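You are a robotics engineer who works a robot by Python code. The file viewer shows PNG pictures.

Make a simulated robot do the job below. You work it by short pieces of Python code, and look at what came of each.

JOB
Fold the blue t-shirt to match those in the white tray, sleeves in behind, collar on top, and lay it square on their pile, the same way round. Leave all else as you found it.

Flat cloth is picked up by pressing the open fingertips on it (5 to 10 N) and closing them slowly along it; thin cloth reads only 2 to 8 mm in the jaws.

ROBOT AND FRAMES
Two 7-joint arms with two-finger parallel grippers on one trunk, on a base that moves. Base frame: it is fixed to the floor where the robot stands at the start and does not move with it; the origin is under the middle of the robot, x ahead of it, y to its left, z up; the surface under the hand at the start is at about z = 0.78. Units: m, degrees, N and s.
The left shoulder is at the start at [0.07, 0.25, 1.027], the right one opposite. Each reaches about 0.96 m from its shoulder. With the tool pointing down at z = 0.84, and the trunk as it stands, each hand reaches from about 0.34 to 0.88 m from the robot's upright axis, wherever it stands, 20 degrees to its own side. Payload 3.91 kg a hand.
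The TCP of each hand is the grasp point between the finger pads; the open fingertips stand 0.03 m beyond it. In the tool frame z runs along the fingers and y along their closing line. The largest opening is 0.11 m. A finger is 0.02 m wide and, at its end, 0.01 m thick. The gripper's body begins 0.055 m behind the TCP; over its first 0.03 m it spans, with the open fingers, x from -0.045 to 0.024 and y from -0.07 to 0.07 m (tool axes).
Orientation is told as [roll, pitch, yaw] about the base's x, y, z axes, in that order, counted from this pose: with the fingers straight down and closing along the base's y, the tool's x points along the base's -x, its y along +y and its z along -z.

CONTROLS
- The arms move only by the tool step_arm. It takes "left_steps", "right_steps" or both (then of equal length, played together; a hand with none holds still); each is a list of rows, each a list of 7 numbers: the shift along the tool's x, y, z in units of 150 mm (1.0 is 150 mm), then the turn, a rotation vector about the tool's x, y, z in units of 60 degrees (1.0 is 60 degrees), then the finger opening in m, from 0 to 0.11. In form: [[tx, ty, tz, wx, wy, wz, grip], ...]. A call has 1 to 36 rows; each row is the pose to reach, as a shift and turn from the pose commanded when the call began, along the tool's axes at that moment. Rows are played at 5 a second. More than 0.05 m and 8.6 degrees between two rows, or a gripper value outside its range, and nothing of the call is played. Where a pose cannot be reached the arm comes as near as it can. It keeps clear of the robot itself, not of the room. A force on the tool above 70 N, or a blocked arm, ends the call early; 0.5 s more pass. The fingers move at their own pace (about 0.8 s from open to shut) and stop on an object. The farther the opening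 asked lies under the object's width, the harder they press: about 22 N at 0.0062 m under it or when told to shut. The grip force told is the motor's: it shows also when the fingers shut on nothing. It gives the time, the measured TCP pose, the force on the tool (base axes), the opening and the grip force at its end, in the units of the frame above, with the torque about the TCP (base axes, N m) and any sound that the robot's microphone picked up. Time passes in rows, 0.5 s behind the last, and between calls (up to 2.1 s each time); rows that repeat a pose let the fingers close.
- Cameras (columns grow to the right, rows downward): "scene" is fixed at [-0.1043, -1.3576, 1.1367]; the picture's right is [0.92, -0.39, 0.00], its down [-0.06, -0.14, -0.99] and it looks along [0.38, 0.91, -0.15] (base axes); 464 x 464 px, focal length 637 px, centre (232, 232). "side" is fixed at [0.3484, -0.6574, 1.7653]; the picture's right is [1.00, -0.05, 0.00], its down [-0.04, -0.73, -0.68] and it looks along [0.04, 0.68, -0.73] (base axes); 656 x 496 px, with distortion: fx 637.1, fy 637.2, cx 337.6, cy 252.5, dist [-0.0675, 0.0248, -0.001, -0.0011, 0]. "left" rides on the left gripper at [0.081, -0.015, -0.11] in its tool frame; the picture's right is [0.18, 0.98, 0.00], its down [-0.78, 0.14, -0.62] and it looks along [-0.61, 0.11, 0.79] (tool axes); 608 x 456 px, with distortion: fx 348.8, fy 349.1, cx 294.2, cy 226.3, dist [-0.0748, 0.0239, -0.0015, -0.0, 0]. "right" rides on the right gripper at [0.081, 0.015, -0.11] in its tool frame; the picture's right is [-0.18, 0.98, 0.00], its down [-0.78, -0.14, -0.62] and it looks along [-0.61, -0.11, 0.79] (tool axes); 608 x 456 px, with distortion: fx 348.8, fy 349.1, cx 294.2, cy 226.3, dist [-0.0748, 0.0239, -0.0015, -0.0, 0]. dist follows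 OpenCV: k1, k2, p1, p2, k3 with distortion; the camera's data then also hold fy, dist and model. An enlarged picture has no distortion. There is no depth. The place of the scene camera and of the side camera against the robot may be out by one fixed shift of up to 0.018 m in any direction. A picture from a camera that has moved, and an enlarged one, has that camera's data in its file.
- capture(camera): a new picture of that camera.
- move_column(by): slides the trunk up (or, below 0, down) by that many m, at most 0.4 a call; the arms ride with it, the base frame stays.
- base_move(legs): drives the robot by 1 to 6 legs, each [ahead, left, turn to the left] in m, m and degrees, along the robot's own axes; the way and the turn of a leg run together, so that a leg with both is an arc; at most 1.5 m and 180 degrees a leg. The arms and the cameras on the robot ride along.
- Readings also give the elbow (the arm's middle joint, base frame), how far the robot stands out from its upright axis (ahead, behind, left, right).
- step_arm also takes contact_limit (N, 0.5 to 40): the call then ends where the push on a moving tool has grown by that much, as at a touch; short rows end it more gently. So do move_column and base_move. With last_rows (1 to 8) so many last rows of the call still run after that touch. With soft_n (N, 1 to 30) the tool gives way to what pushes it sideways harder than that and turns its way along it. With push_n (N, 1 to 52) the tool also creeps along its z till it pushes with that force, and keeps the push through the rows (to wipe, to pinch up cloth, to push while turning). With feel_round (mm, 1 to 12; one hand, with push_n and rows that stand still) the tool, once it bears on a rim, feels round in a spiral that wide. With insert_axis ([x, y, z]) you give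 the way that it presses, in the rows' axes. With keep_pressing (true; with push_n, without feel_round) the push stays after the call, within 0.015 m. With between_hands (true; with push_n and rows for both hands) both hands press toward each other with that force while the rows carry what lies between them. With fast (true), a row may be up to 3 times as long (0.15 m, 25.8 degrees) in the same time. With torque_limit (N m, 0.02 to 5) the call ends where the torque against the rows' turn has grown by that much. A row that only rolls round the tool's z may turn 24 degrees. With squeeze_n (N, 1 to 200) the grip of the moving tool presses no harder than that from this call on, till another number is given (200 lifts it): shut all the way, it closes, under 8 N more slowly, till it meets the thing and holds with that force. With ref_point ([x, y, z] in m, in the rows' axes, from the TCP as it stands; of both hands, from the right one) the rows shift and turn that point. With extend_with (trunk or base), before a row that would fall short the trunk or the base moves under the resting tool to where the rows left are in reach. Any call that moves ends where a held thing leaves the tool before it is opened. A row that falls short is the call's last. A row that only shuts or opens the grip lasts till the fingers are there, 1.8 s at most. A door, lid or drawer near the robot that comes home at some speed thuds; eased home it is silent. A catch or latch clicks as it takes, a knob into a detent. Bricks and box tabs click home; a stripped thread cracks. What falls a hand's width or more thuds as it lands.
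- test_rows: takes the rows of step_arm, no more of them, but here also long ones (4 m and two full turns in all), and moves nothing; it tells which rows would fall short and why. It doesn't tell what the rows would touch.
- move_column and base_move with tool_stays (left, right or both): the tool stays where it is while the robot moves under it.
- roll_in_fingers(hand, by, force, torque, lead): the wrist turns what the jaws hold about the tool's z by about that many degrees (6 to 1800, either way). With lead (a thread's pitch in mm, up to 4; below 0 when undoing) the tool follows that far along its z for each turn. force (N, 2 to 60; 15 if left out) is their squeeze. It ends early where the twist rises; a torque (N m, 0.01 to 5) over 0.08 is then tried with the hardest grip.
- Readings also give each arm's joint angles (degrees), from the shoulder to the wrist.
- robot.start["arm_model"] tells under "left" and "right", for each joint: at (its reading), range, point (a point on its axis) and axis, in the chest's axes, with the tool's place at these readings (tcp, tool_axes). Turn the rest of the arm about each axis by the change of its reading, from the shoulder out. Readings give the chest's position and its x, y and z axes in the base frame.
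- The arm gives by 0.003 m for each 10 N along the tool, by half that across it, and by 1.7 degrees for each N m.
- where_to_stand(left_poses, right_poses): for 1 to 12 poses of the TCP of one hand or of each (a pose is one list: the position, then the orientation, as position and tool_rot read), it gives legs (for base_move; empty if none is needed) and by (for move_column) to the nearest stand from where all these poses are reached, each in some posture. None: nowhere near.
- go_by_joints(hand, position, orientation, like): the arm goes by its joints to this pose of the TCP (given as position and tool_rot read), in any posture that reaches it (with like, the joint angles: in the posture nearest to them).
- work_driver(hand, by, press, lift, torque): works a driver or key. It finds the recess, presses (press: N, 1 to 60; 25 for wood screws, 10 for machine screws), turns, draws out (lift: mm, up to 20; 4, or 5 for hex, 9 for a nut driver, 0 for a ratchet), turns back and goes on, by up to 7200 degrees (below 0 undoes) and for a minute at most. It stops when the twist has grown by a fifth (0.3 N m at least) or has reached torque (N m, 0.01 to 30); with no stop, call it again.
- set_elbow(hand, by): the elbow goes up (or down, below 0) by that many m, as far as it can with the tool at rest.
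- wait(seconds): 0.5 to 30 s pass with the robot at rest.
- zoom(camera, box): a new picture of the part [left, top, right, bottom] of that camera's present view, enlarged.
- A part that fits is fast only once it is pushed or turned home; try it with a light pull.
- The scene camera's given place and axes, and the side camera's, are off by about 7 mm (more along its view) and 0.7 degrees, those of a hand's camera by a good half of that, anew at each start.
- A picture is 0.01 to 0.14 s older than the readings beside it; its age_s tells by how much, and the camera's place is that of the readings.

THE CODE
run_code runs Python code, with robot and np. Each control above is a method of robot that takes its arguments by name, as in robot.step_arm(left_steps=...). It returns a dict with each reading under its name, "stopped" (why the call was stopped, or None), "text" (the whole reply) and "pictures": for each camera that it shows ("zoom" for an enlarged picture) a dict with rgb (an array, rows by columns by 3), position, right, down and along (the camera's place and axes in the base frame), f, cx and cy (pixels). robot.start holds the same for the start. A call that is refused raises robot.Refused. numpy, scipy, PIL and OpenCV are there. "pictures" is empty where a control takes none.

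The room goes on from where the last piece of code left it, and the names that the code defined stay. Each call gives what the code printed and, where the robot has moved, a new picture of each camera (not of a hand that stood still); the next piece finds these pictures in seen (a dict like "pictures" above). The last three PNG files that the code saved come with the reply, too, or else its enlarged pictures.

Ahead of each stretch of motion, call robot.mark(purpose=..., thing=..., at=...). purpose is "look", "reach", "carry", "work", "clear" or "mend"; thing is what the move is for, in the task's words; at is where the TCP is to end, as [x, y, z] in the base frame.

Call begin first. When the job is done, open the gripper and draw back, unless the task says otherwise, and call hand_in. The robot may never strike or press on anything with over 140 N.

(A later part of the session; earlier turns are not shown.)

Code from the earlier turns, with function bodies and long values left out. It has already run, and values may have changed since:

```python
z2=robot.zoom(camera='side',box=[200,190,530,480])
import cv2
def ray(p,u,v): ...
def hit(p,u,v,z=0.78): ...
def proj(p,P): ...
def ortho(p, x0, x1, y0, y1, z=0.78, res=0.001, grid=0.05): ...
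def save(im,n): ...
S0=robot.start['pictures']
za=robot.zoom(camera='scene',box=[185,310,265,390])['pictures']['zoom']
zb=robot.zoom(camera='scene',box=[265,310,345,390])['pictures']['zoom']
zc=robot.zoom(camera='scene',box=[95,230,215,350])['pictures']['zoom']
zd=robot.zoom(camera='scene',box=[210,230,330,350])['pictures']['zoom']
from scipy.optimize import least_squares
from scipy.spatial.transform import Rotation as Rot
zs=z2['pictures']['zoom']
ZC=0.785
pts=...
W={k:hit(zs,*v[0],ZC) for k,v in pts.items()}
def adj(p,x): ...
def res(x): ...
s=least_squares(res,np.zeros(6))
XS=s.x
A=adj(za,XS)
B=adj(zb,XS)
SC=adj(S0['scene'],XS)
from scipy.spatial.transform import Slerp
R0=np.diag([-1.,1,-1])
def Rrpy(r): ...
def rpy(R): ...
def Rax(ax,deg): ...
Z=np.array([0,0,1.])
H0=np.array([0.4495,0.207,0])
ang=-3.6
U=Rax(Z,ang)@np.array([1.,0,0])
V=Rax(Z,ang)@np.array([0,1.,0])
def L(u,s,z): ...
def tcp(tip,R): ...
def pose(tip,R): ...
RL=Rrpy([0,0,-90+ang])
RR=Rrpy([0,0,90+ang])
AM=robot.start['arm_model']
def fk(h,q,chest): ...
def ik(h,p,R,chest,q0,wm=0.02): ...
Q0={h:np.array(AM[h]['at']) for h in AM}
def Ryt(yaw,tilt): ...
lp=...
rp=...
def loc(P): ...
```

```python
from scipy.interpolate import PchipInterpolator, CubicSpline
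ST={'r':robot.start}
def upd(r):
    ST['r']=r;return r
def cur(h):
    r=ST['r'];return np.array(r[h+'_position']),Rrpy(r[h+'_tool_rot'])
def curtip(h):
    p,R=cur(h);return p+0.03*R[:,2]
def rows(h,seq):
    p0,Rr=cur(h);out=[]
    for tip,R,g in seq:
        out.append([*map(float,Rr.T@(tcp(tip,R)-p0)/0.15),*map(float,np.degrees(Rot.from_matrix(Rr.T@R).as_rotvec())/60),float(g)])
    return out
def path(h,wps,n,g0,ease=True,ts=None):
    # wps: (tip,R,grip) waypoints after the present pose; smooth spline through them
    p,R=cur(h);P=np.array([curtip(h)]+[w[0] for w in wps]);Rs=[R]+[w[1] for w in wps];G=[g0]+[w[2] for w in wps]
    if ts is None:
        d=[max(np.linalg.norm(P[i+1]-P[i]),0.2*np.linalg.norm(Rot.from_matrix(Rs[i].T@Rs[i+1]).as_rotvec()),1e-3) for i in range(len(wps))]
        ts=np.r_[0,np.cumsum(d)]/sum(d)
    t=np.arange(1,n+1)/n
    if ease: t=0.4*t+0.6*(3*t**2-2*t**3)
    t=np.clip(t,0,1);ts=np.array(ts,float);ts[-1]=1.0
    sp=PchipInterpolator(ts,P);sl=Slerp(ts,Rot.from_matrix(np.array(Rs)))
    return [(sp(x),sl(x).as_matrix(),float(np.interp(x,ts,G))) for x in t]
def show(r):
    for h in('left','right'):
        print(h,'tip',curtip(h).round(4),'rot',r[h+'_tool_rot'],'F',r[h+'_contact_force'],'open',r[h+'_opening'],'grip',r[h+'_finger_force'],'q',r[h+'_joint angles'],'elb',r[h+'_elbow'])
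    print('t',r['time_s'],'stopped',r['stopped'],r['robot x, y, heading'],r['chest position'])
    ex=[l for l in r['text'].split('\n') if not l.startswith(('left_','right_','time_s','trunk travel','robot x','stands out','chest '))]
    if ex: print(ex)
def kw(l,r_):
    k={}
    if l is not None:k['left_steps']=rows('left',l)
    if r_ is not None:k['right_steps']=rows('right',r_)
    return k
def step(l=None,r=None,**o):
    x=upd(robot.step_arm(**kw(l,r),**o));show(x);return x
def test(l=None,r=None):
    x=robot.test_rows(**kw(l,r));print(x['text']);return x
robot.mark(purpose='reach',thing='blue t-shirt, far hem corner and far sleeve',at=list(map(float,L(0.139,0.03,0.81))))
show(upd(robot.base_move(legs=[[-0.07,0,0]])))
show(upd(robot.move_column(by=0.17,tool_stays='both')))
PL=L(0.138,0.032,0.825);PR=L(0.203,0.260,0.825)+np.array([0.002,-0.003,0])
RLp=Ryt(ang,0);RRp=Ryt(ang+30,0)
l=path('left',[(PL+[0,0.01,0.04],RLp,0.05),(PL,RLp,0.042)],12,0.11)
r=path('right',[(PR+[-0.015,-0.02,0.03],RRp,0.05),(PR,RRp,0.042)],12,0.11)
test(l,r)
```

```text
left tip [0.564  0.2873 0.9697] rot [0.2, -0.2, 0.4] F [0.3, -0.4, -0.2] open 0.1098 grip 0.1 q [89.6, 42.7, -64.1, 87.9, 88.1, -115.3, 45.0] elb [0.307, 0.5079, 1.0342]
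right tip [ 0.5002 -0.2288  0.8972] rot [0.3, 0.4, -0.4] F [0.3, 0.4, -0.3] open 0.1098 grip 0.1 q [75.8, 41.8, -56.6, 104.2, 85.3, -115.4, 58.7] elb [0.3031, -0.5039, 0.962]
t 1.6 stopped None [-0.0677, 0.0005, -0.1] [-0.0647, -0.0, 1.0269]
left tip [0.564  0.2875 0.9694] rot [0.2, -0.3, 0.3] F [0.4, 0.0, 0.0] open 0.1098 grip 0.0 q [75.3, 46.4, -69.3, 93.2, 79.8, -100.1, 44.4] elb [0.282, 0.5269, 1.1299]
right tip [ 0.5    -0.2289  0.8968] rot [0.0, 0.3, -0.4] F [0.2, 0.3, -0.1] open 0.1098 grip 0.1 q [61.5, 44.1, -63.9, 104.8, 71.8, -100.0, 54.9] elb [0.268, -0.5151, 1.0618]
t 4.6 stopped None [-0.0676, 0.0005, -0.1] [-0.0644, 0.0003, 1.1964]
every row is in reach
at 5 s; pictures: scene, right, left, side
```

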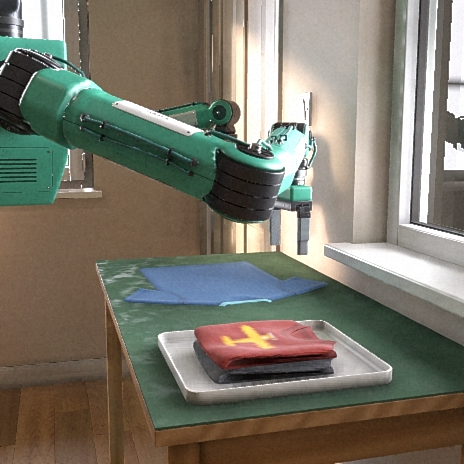

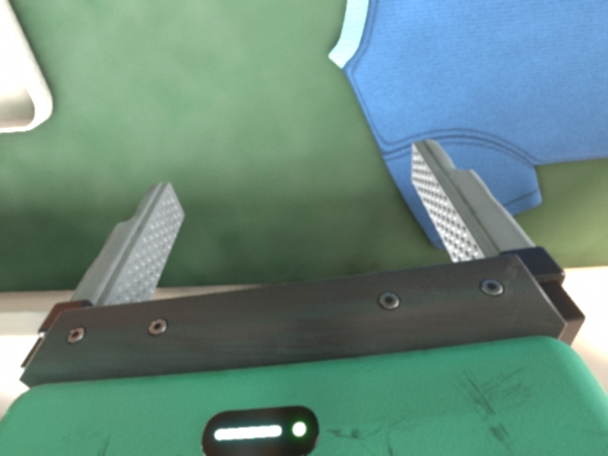

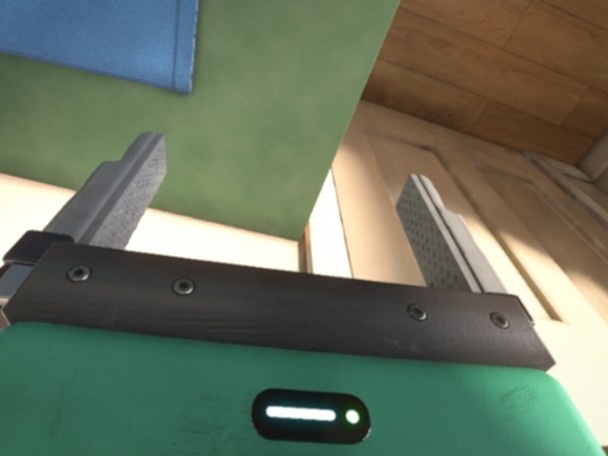

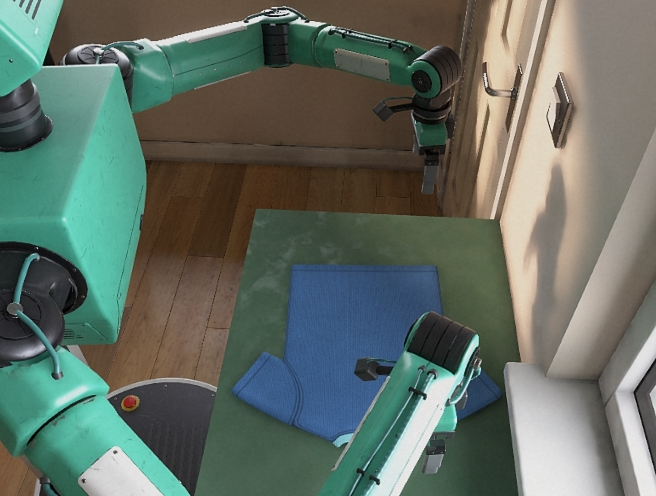

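```python
def tri(obs):
    M=np.zeros((3,3));b=np.zeros(3)
    for p,u,v in obs:
        d=ray(p,u,v);d/=np.linalg.norm(d);N=np.eye(3)-np.outer(d,d);M+=N;b+=N@np.array(p['position'])
    X=np.linalg.solve(M,b);return X.round(4),[ (proj(p,X)[0]-[u,v]).round(1) for p,u,v in obs]
S1=dict(seen)
print(tri([(seen['side'],506,363),(adj(seen['scene'],XS),324,246)]))
print('tray corner',hit(seen['right'],45,122,0.803))
print(hit(seen['right'],541,204,0.785),hit(seen['right'],535,165,0.785),hit(seen['right'],329,56,0.785),hit(seen['left'],190,94,0.785))
print(tri([(seen['right'],541,204),(S0['right'],565,129)]),tri([(seen['left'],190,94),(S0['left'],191,8)]))
print(hit(seen['side'],501,394,0.785))
```

```text
(array([ 0.6555, -0.1001,  0.8778]), [array([0.1, 0.1]), array([-0.1, -0. ])])
tray corner [ 0.47288451 -0.40407793  0.803     ]
[ 0.62787004 -0.02599536  0.785     ] [ 0.58547338 -0.0408364   0.785     ] [ 0.47363286 -0.19946813  0.785     ] [0.59840793 0.19738181 0.785     ]
(array([ 0.6199, -0.032 ,  0.7957]), [array([2. , 0.5]), array([-2.4, -0.3])]) (array([0.597 , 0.1978, 0.7891]), [array([-0.7, -0.1]), array([0.7, 0.1])])
[ 0.66414282 -0.10449103  0.785     ]
at 5 s; pictures: none, as the robot has not moved
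```

```python
n_out=np.array([0.894,0.448,0]);e_dir=np.array([-0.448,0.894,0])
PR=np.array([0.646,-0.0635,0.825])-0.027*n_out+0.004*e_dir
RRp=Rax(n_out,-8)@Ryt(116.6,0)
print(RRp.round(2))
l=path('left',[(PL+[0,0.012,0.04],RLp,0.05),(PL,RLp,0.042)],20,0.11,ts=[0,0.72,1])
r=path('right',[(PR+[-0.02,0.0,0.04],Rax(n_out,-6)@Ryt(100,0),0.05),(PR,RRp,0.04)],20,0.11,ts=[0,0.75,1])
x=test(l,r)
if 'every row' in x['text']: step(l,r)
```

```text
[[ 0.44 -0.89  0.06]
 [-0.89 -0.45 -0.12]
 [ 0.14 -0.   -0.99]]
every row is in reach
Traceback (most recent call last):
  File "code10", line 8, in <module>
    if 'every row' in x['text']: step(l,r)
                                 ~~~~^^^^^
  File "code8", line 37, in step
    x=upd(robot.step_arm(**kw(l,r),**o));show(x);return x
          ~~~~~~~~~~~~~~^^^^^^^^^^^^^^^
Refused: row 10 steps farther than a row can; nothing moved
at 5 s; pictures: scene, side
```

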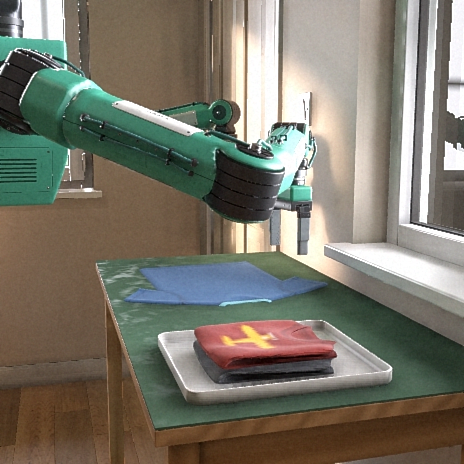

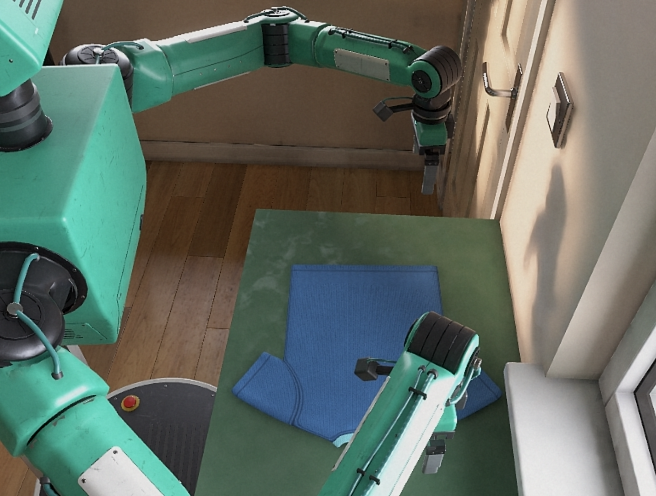

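```python
def maxstep(h,seq):
    p,R=cur(h);a=b=0
    for tip,Rn,g in seq:
        q=tcp(tip,Rn);a=max(a,np.linalg.norm(q-p));b=max(b,np.degrees(Rot.from_matrix(R.T@Rn).magnitude()));p,R=q,Rn
    return a,b
def plan(lw=None,rw=None,n=6,gl=None,gr=None,tl=None,tr=None,dmax=0.04,ease=True):
    while True:
        l=path('left',lw,n,gl if gl is not None else ST['r']['left_opening'],ease,tl) if lw else None
        r=path('right',rw,n,gr if gr is not None else ST['r']['right_opening'],ease,tr) if rw else None
        ms=[maxstep(h,s) for h,s in(('left',l),('right',r)) if s]
        if all(a<dmax and b<8.2 for a,b in ms) or n>=36: return l,r
        n+=1
l,r=plan([(PL+[0,0.012,0.04],RLp,0.05),(PL,RLp,0.042)],[(PR+[-0.02,0.0,0.04],Rax(n_out,-6)@Ryt(96,0),0.05),(PR,RRp,0.04)],tl=[0,.72,1],tr=[0,.75,1])
print(len(l));step(l,r)
```

```text
21
left tip [0.5842 0.166  0.8264] rot [-0.2, -0.2, -3.4] F [0.3, -0.1, 0.2] open 0.041 grip 0.0 q [66.7, 30.8, -75.9, 83.3, 69.8, -88.9, 46.8] elb [0.3269, 0.4379, 1.0608]
right tip [ 0.6185 -0.0717  0.8273] rot [0.1, 7.6, 116.5] F [-0.2, -0.4, 1.0] open 0.0388 grip 0.2 q [72.4, 15.4, -83.6, 70.7, 66.7, -89.5, -61.2] elb [0.3739, -0.337, 1.0811]
t 10.2 stopped None [-0.0676, 0.0005, -0.1] [-0.0638, 0.0006, 1.1965]
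["left joints allow a turn about the tool's z of: [220.0, -130.0]", "right joints allow a turn about the tool's z of: [270.0, -110.0]"]
at 10 s; pictures: scene, right, left, side
```

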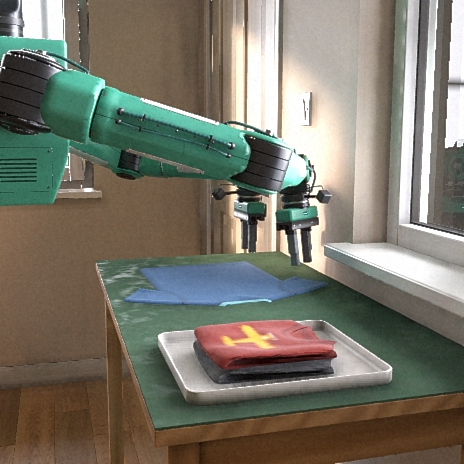

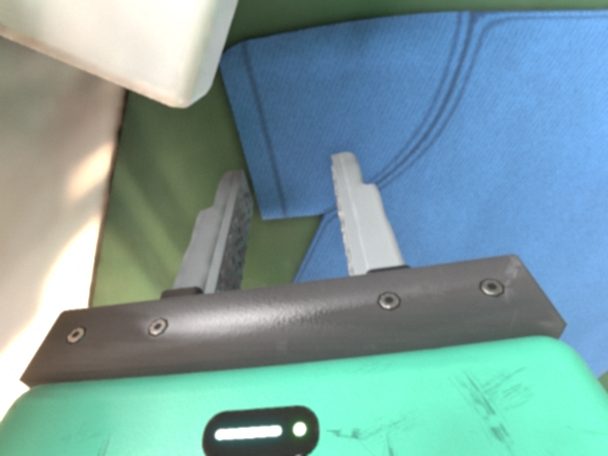

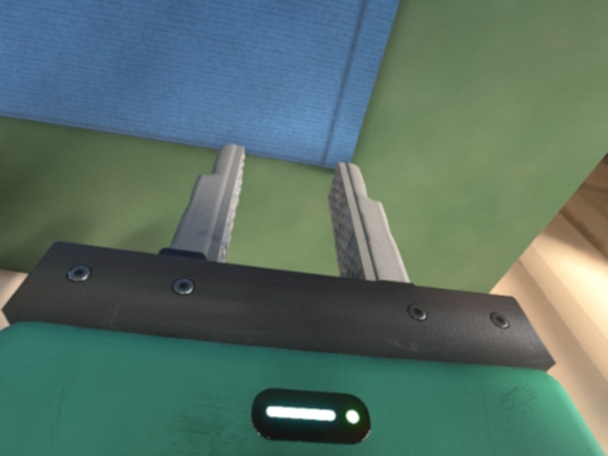

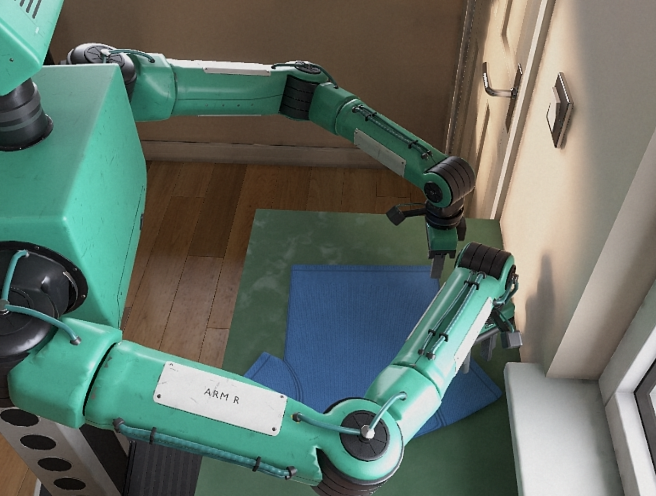

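```python
def fingers(h,dz=0,o=None):
    p,R=cur(h);o=ST['r'][h+'_opening'] if o is None else o
    return [np.array([p+R@np.array([x,sg*(o/2+y),0.03])+[0,0,dz] for x,y in((-.01,0),(.01,0),(.01,.01),(-.01,.01))]) for sg in(1,-1)]
def overlay(h,zland=0.785,name=None,extra=None):
    pic=seen[h];im=cv2.resize(np.ascontiguousarray(pic['rgb']),None,fx=2,fy=2,interpolation=cv2.INTER_CUBIC)
    for dz,c in((0,(255,255,0)),(zland-curtip(h)[2],(255,0,0))):
        for f in fingers(h,dz): cv2.polylines(im,[np.round(proj(pic,f)*2+0.5).astype(np.int32)],True,c,1)
    save(im,name or h+'.png')
overlay('left');overlay('right')
print('hem',loc(hit(seen['left'],354,170,0.785)))
print('slv',hit(seen['right'],262,219,0.785),hit(seen['right'],220,55,0.785))
print(tri([(seen['right'],187,107),(seen['side'],506,363)]))
```

```text
hem [ 0.1479 -0.0057]
slv [ 0.6258388  -0.02151779  0.785     ] [ 0.66890906 -0.10770952  0.785     ]
(array([ 0.6539, -0.1062,  0.8871]), [array([6.5, 3.3]), array([1.1, 0.1])])
at 10 s; pictures: left.png, right.png
```

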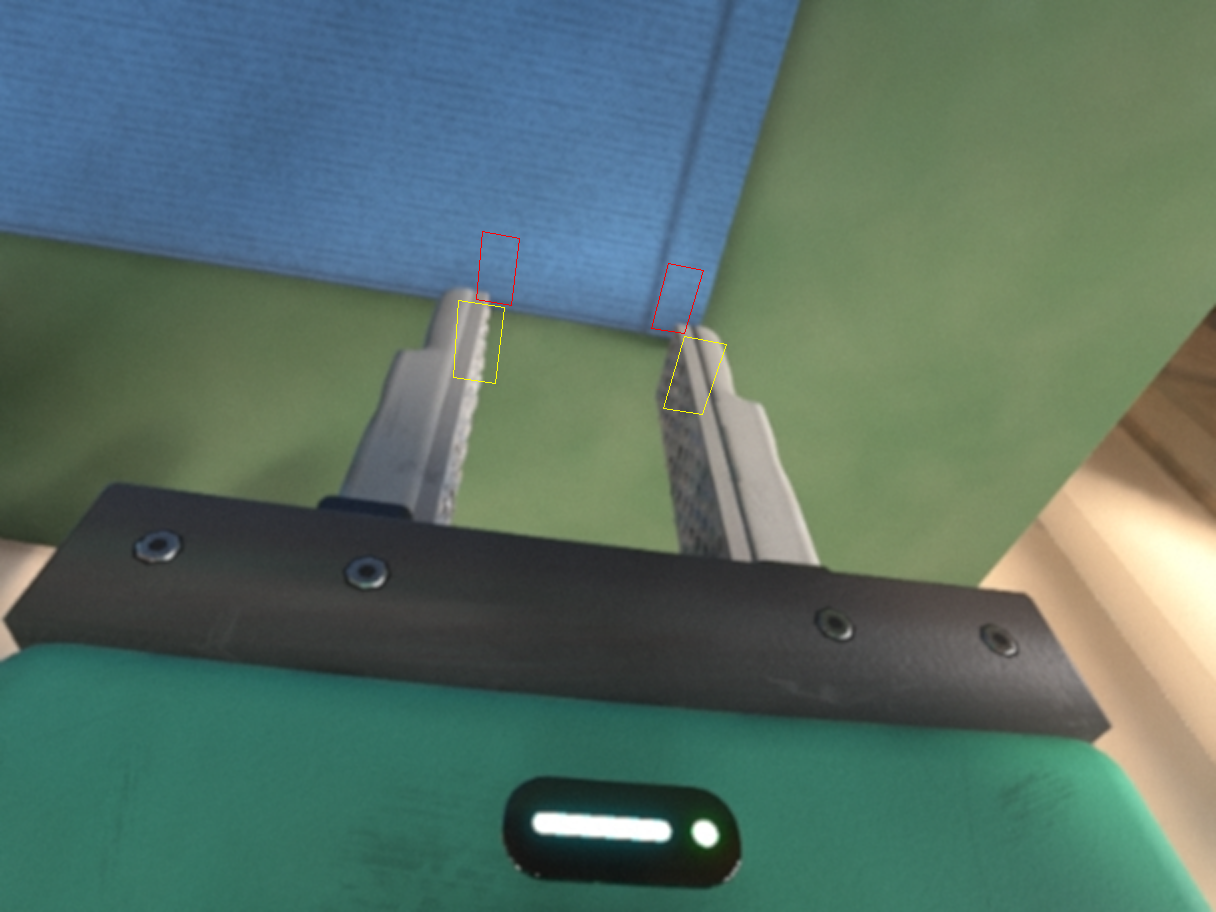

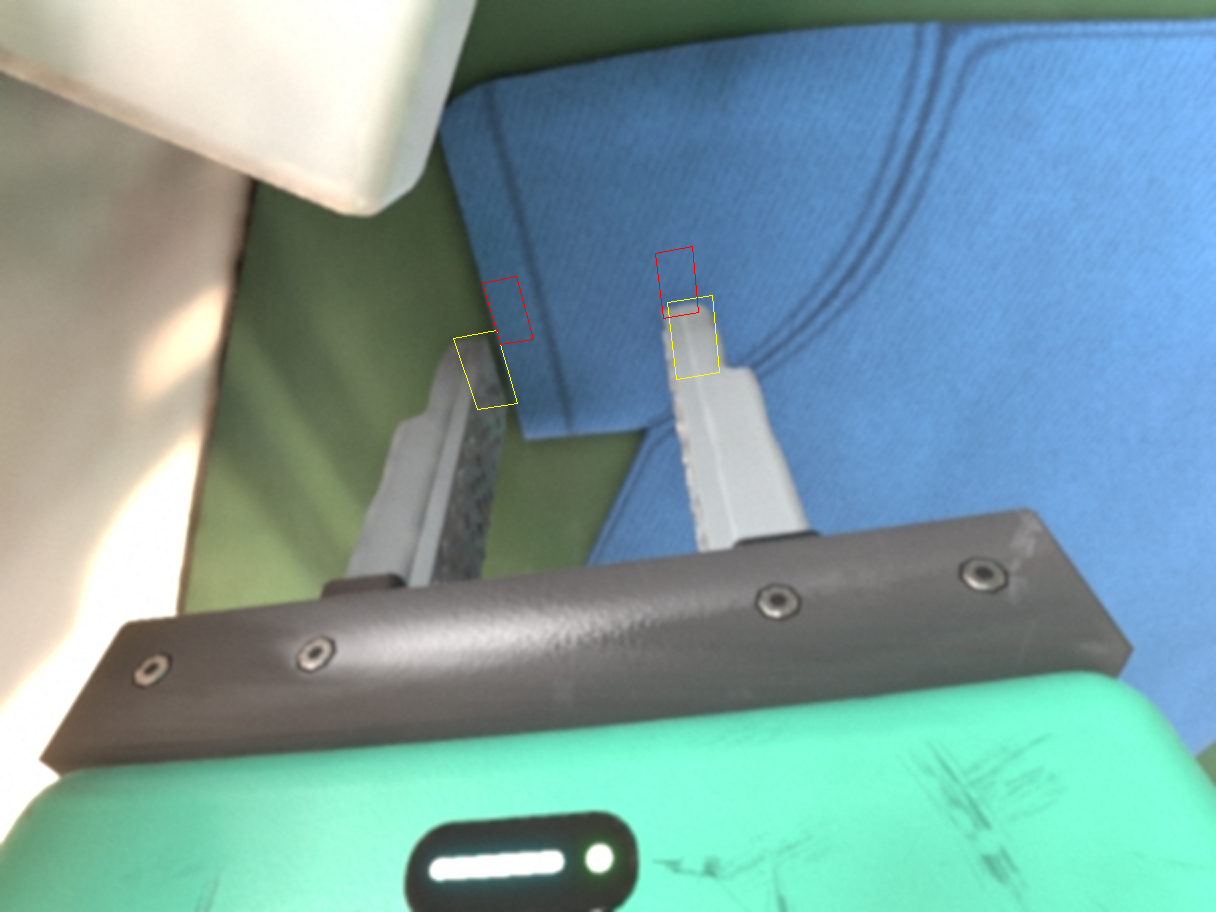

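```python
tl_=curtip('left')+np.array([0.002,0.002,0]);tr_=curtip('right')
tl_[2]=tr_[2]=0.774
l=path('left',[(tl_,RLp,0.042)],10,0.042,ease=False);r=path('right',[(tr_,RRp,0.04)],10,0.04,ease=False)
step(l,r,contact_limit=4)
```

```text
left tip [0.5851 0.1676 0.7865] rot [0.1, 0.4, -3.9] F [0.0, 0.2, 1.7] open 0.041 grip 0.1 q [63.9, 29.5, -76.8, 79.8, 67.9, -85.9, 44.6] elb [0.324, 0.43, 1.0449]
right tip [ 0.6178 -0.0719  0.7847] rot [-0.1, 8.0, 116.4] F [-0.3, -0.3, 0.3] open 0.0388 grip 0.0 q [69.7, 14.3, -85.6, 67.9, 64.6, -85.5, -61.6] elb [0.369, -0.3299, 1.0641]
t 12.7 stopped stopped in row 10 (left hand): the force on the tool changed by as much as was asked; the commanded pose now lies on the row's line, as far along as the tool got [-0.0676, 0.0005, -0.1] [-0.0641, 0.0005, 1.1975]
["left joints allow a turn about the tool's z of: [220.0, -170.0]", "right joints allow a turn about the tool's z of: [270.0, -110.0]", "stopped in row 10 (left hand): the force on the tool changed by as much as was asked; the commanded pose now lies on the row's line, as far along as the tool got"]
at 13 s; pictures: scene, right, left, side
```

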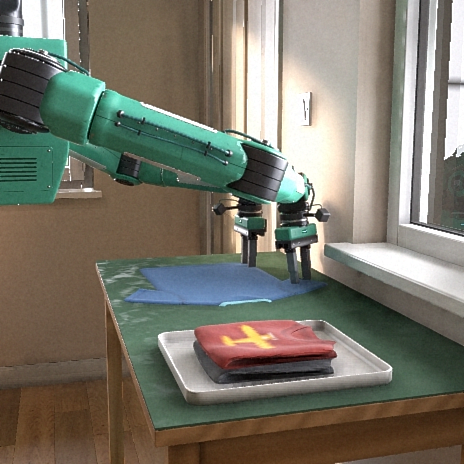

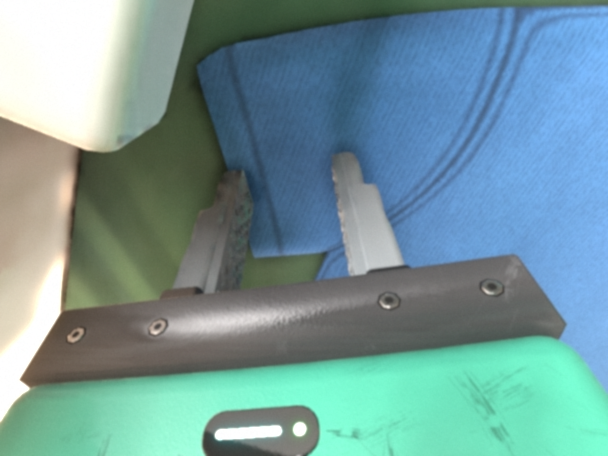

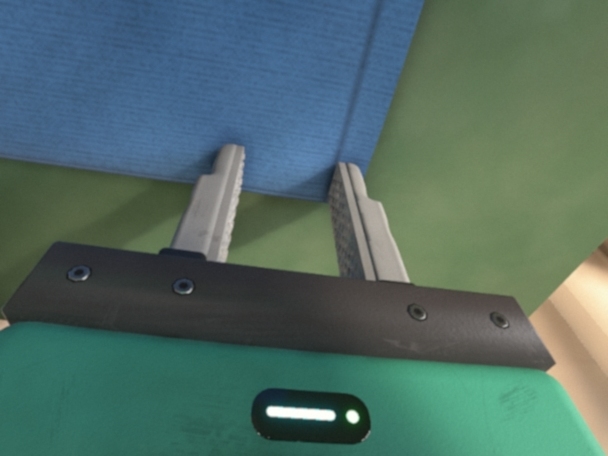

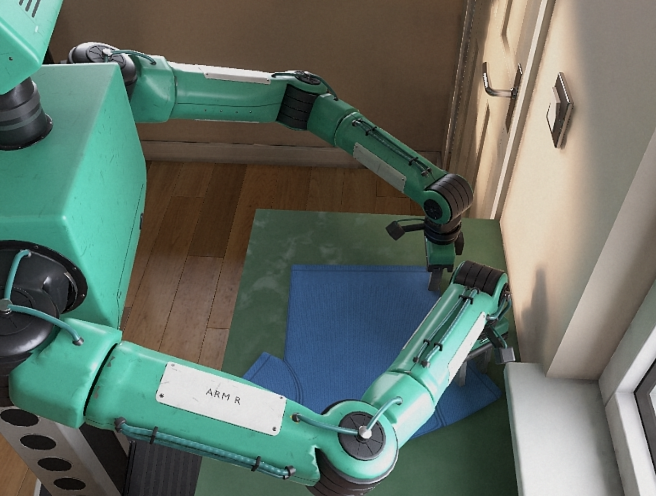

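```python
def pinch_rows(o0,sgn,comp=0.8,n=8,pre=5,post=3):
    out=[[0,0,0,0,0,0,o0]]*pre
    for i in range(1,n+1):
        o=o0*(1-i/n);out.append([0,sgn*comp*(o0-max(o,0.005))/2/0.15,0,0,0,0,o])
    return out+[out[-1]]*post
x=upd(robot.step_arm(left_steps=pinch_rows(0.042,-1),right_steps=pinch_rows(0.04,1),push_n=7));show(x)
```

```text
left tip [0.5841 0.1539 0.7858] rot [0.3, 0.2, -3.7] F [0.7, 0.9, 7.5] open 0.0046 grip 4.7 q [63.7, 27.9, -76.8, 79.3, 67.0, -86.3, 45.8] elb [0.3281, 0.4198, 1.0419]
right tip [ 0.607  -0.0778  0.7825] rot [-0.5, 7.9, 116.6] F [1.2, 1.4, 6.9] open 0.0046 grip 5.4 q [69.0, 16.2, -85.6, 71.1, 64.1, -85.4, -60.4] elb [0.3649, -0.3419, 1.0599]
t 20.8 stopped None [-0.0676, 0.0005, -0.1] [-0.0653, 0.0006, 1.1977]
["left joints allow a turn about the tool's z of: [220.0, -170.0]", "right joints allow a turn about the tool's z of: [270.0, -110.0]"]
at 21 s; pictures: scene, right, left, side
```

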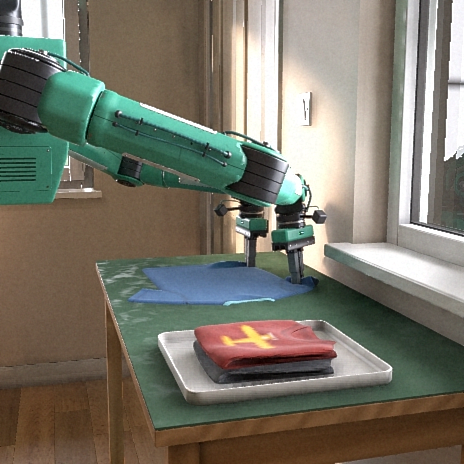

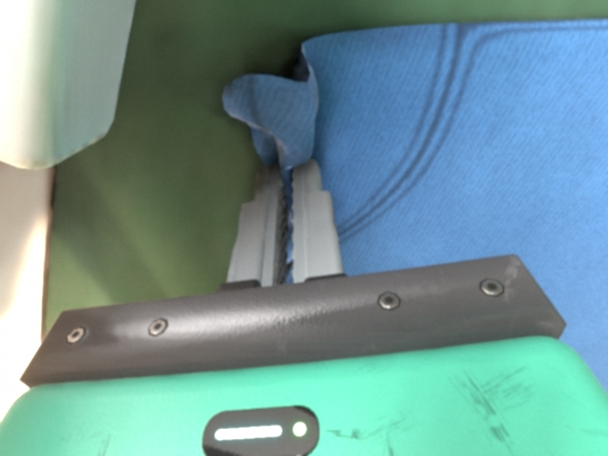

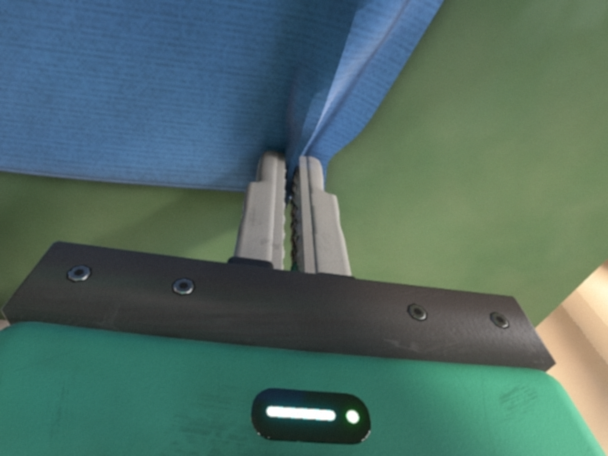

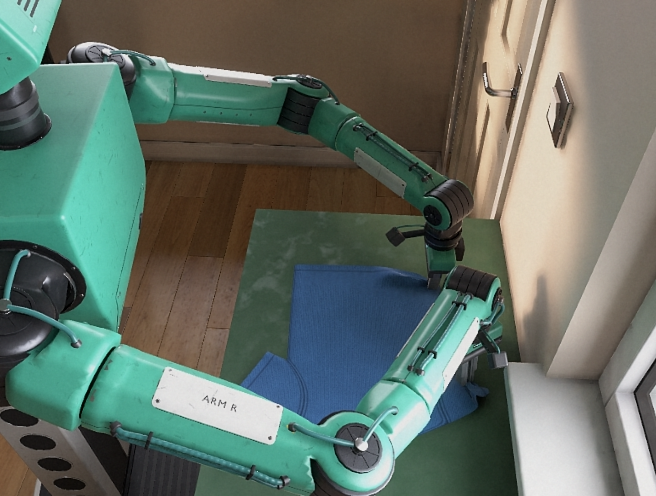

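```python
def zoom(cam,box,name=None,k=1):
    p=robot.zoom(camera=cam,box=box)['pictures']['zoom']
    if name: save(cv2.resize(p['rgb'],None,fx=k,fy=k,interpolation=cv2.INTER_CUBIC),name)
    return p
def top(name='top.png',z=0.788,box=[200,215,540,472],ext=(0.15,0.72,-0.25,0.30),res=0.0007):
    p=zoom('side',box);save(ortho(p,*ext,z=z,res=res),name);return p
top('a.png')
zoom('scene',[190,200,340,350],'b.png',2)
zoom('right',[200,20,400,220],'c.png',1.5)
```

```text
at 21 s; pictures: a.png, b.png, c.png
```

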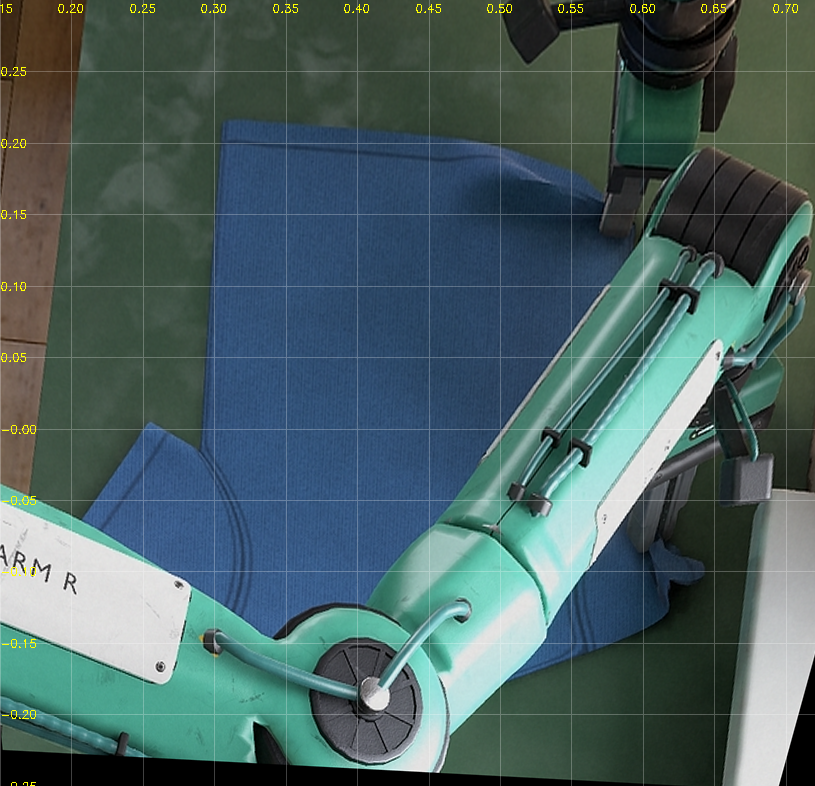

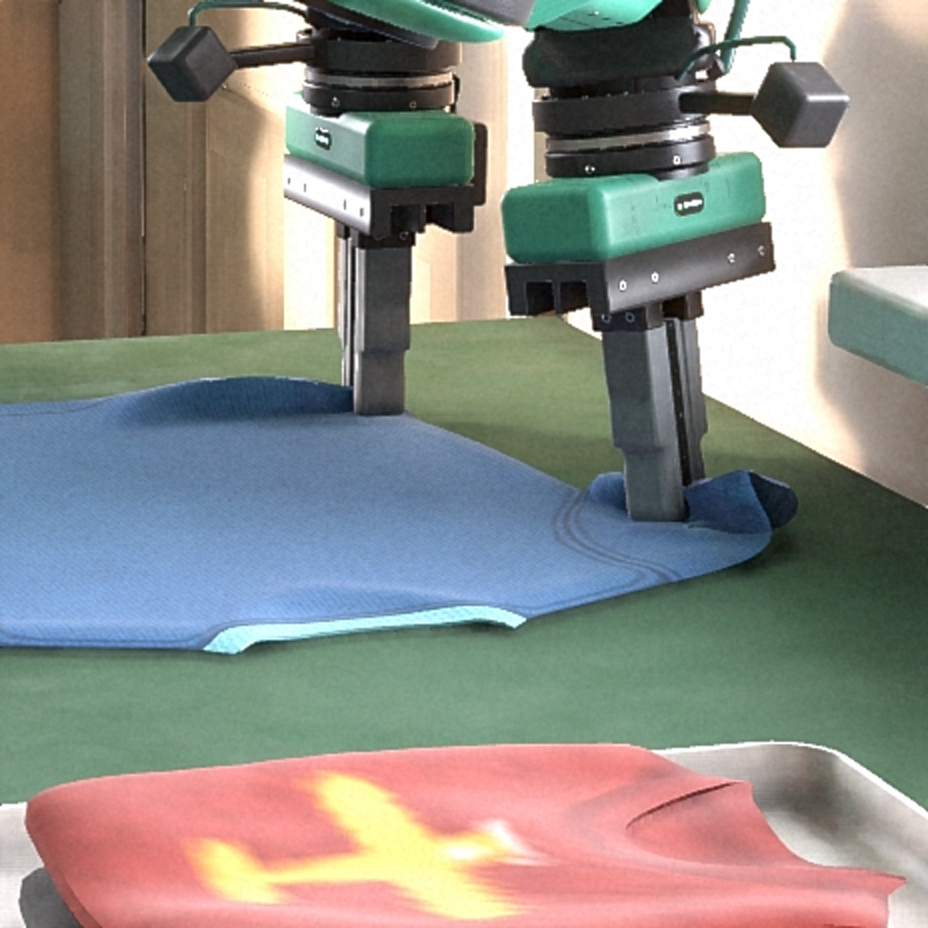

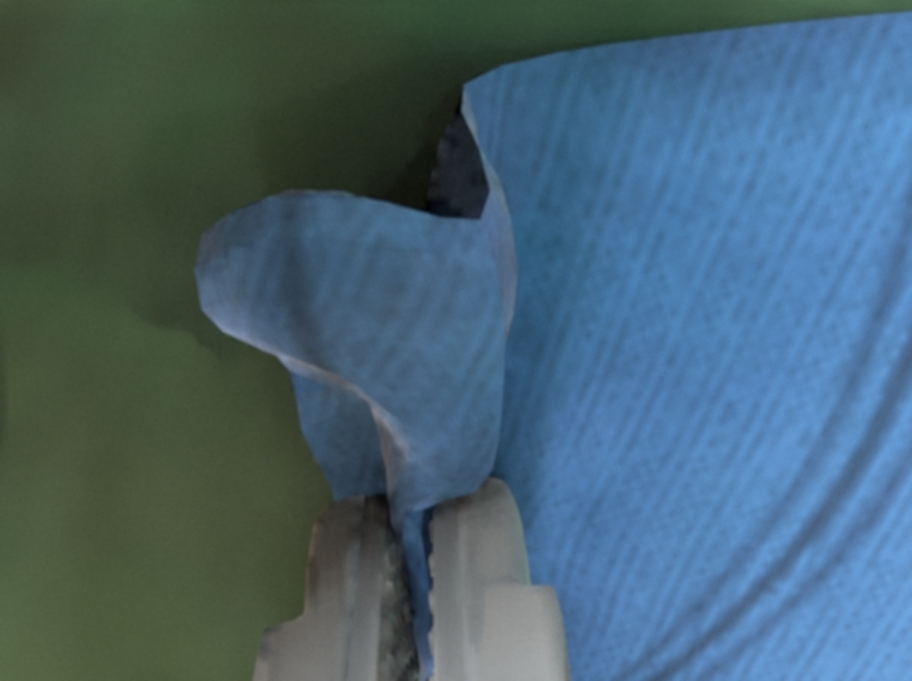

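```python
H0=np.array([0.4548,0.2065,0])
print(loc(curtip('left')),loc(curtip('right')))
def Rr_(yaw,tilt): return Rax(V,tilt)@Ryt(yaw,0)
lw=[(L(0.122,0.045,0.812),Ryt(ang,-8),0),(L(0.088,0.046,0.832),Ryt(ang,-25),0),(L(0.055,0.046,0.824),Ryt(ang,-42),0)]
rw=[(L(0.150,0.274,0.828),Rax(n_out,-5)@Rr_(108,-6),0),(L(0.088,0.276,0.860),Rr_(90,-18),0),(L(0.028,0.277,0.842),Rr_(72,-30),0)]
l,r=plan(lw,rw,n=14,gl=0,gr=0,tl=[0,.33,.68,1],tr=[0,.33,.68,1])
robot.mark(purpose='work',thing='fold the far side and sleeve of the blue t-shirt in',at=list(map(float,L(0.04,0.046,0.83))))
x=test(l,r)
if 'every row' in x['text']:
    step(l,r);top('a.png');zoom('scene',[170,190,330,350],'b.png',2)
```

```text
[0.1324 0.0444] [0.1697 0.2742]
every row is in reach
left tip [0.5066 0.1568 0.8201] rot [-0.4, -42.0, -3.4] F [0.3, -1.8, -1.1] open 0.0046 grip 4.9 q [52.1, 44.6, -81.7, 119.6, 16.6, -74.3, 77.4] elb [0.2379, 0.5169, 1.017]
right tip [ 0.4644 -0.0731  0.8389] rot [-29.0, -6.9, 73.9] F [-0.3, -0.3, -0.3] open 0.0046 grip 5.0 q [58.3, 30.1, -83.1, 118.3, 31.6, -93.3, 11.3] elb [0.3053, -0.434, 1.0129]
t 24.7 stopped None [-0.0676, 0.0005, -0.1] [-0.0652, 0.0005, 1.1977]
["left joints allow a turn about the tool's z of: [300.0, -170.0]", "right joints allow a turn about the tool's z of: [220.0, -230.0]"]
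at 25 s; pictures: scene, right, left, side, a.png, b.png
```

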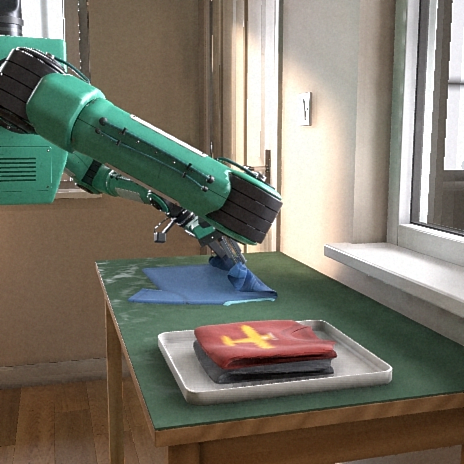

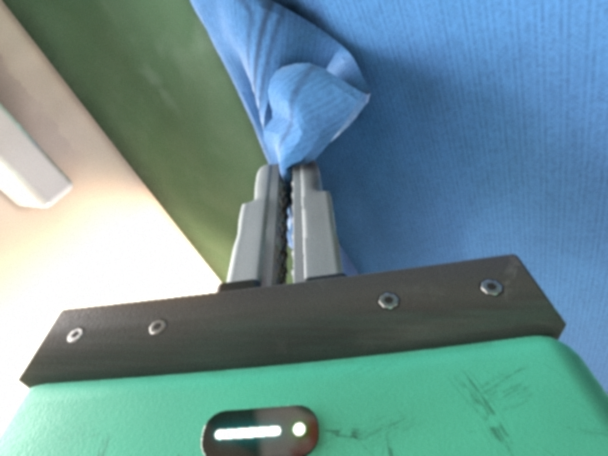

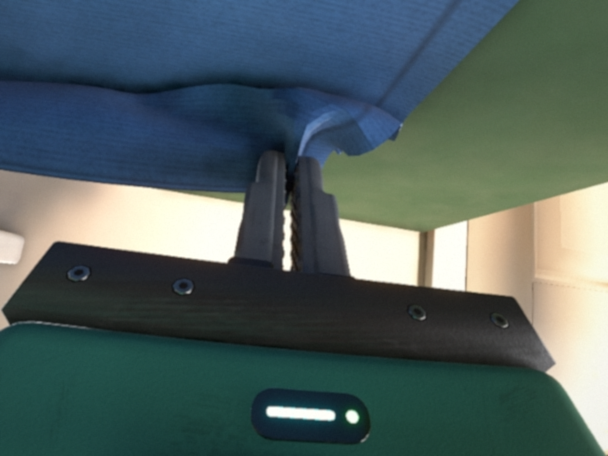

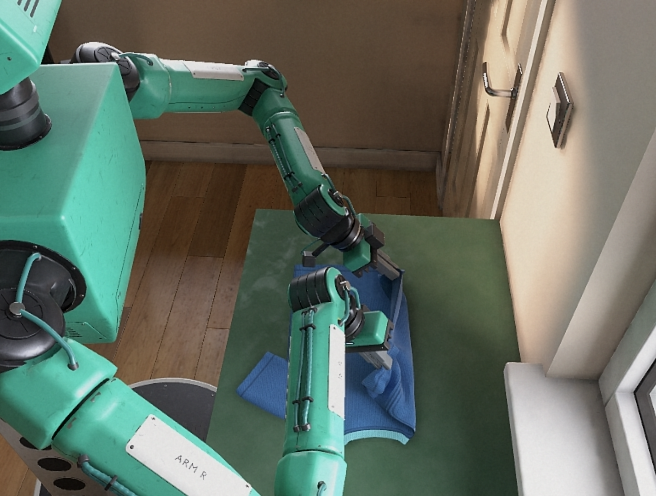

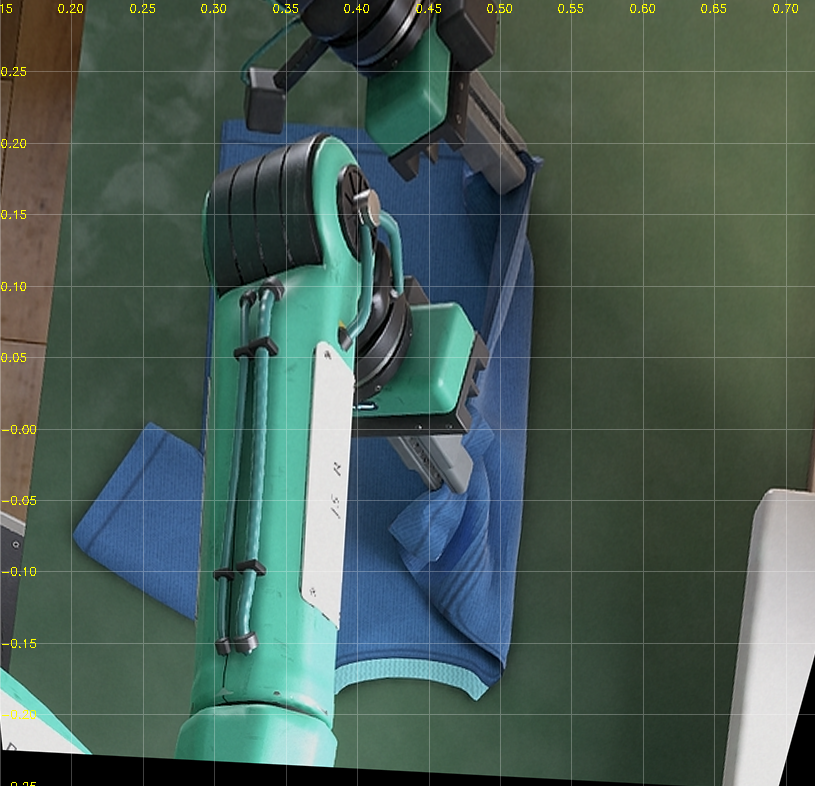

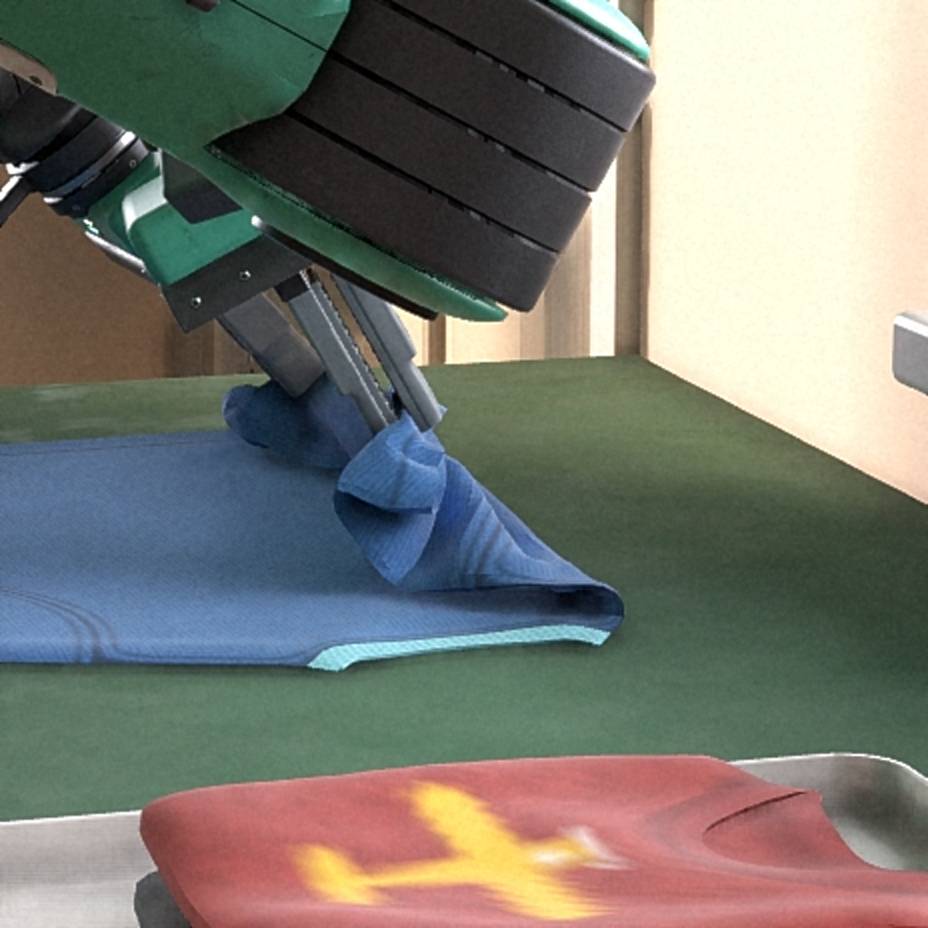

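```python
for uv in [(0,82),(140,92),(260,90),(400,122),(510,3),(370,150)]: print(uv,loc(hit(seen['left'],*uv,0.79)))
zoom('left',[200,40,460,235],'a.png',1.5)
zoom('side',[350,245,440,313],'b.png',1.3)
zoom('scene',[200,245,260,305],'c.png',2)
```

```text
(0, 82) [0.0669 0.1951]
(140, 92) [0.0542 0.1227]
(260, 90) [0.035  0.0671]
(400, 122) [0.0394 0.003 ]
(510, 3) [-0.0306  0.0031]
(370, 150) [0.0742 0.0049]
at 25 s; pictures: a.png, b.png, c.png
```

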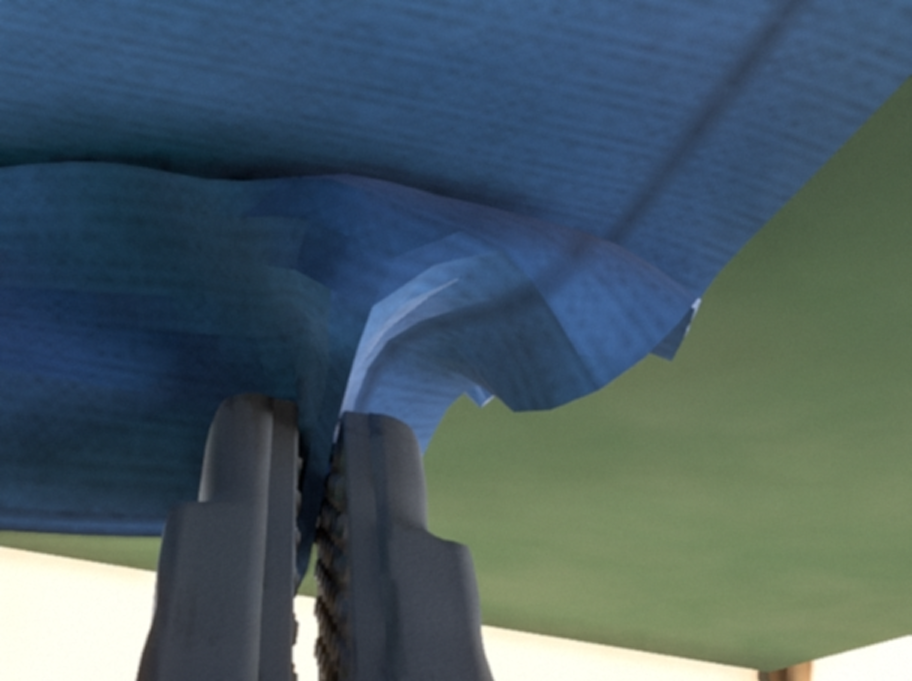

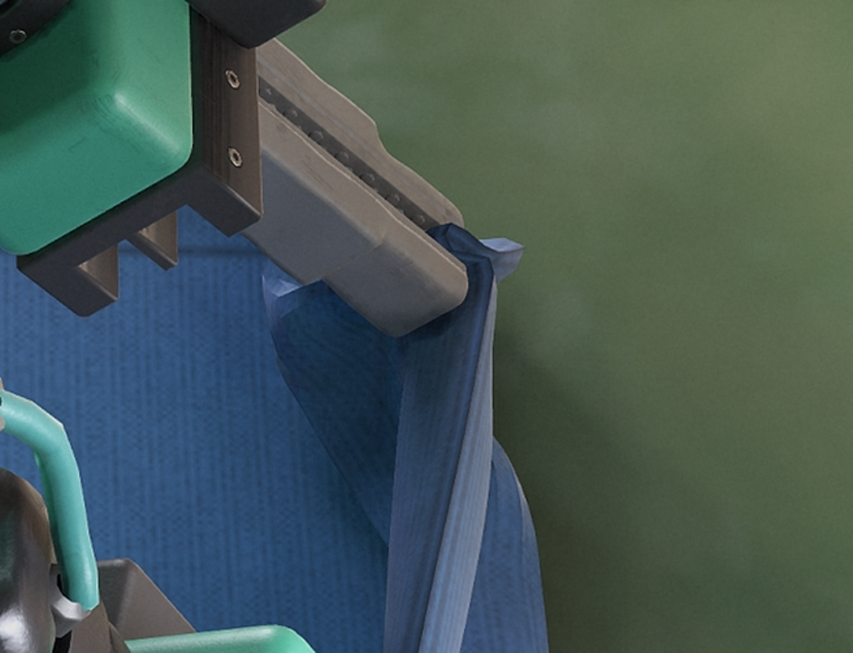

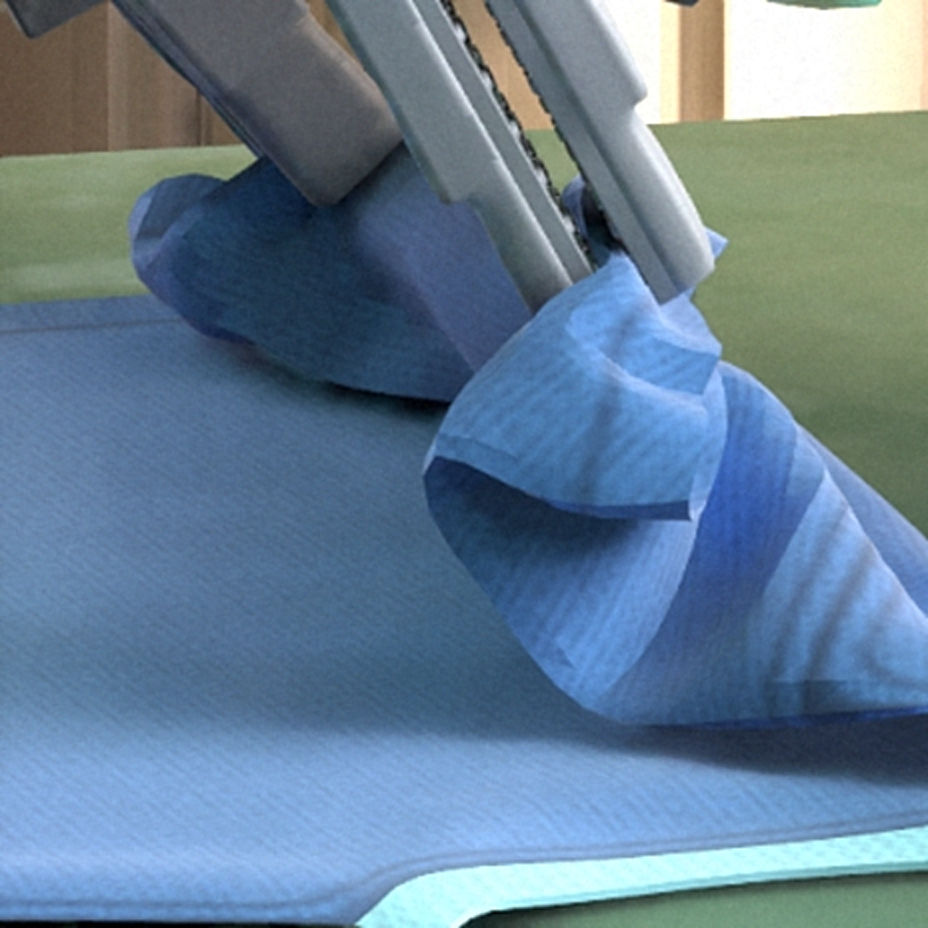

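```python
lw=[(L(0.034,0.042,0.820),Ryt(ang,-48),0),(L(0.020,0.040,0.812),Ryt(ang,-52),0)]
rw=[(L(0.008,0.277,0.825),Rr_(66,-36),0),(L(-0.003,0.277,0.805),Rr_(62,-42),0)]
l,r=plan(lw,rw,n=7,gl=0,gr=0,tl=[0,.5,1],tr=[0,.5,1])
x=test(l,r)
if 'every row' in x['text']:
    step(l,r);top('a.png');zoom('scene',[190,235,290,335],'b.png',2);zoom('side',[350,245,440,313],'c.png',1.3)
```

```text
every row is in reach
left tip [0.4727 0.1656 0.8121] rot [0.6, -52.2, -4.0] F [-0.2, -2.2, -1.2] open 0.0046 grip 4.5 q [44.8, 47.3, -84.2, 124.6, -3.2, -74.4, 84.4] elb [0.203, 0.5298, 0.9972]
right tip [ 0.4351 -0.0698  0.8047] rot [-39.2, -15.8, 68.1] F [-0.4, 0.2, -0.4] open 0.0046 grip 5.4 q [51.0, 29.8, -89.7, 121.6, 9.2, -94.1, 26.8] elb [0.278, -0.432, 0.974]
t 26.6 stopped None [-0.0676, 0.0005, -0.1] [-0.0656, 0.0004, 1.1979]
["left joints allow a turn about the tool's z of: [300.0, -170.0]", "right joints allow a turn about the tool's z of: [210.0, -250.0]"]
at 27 s; pictures: scene, right, left, side, a.png, b.png, c.png
```

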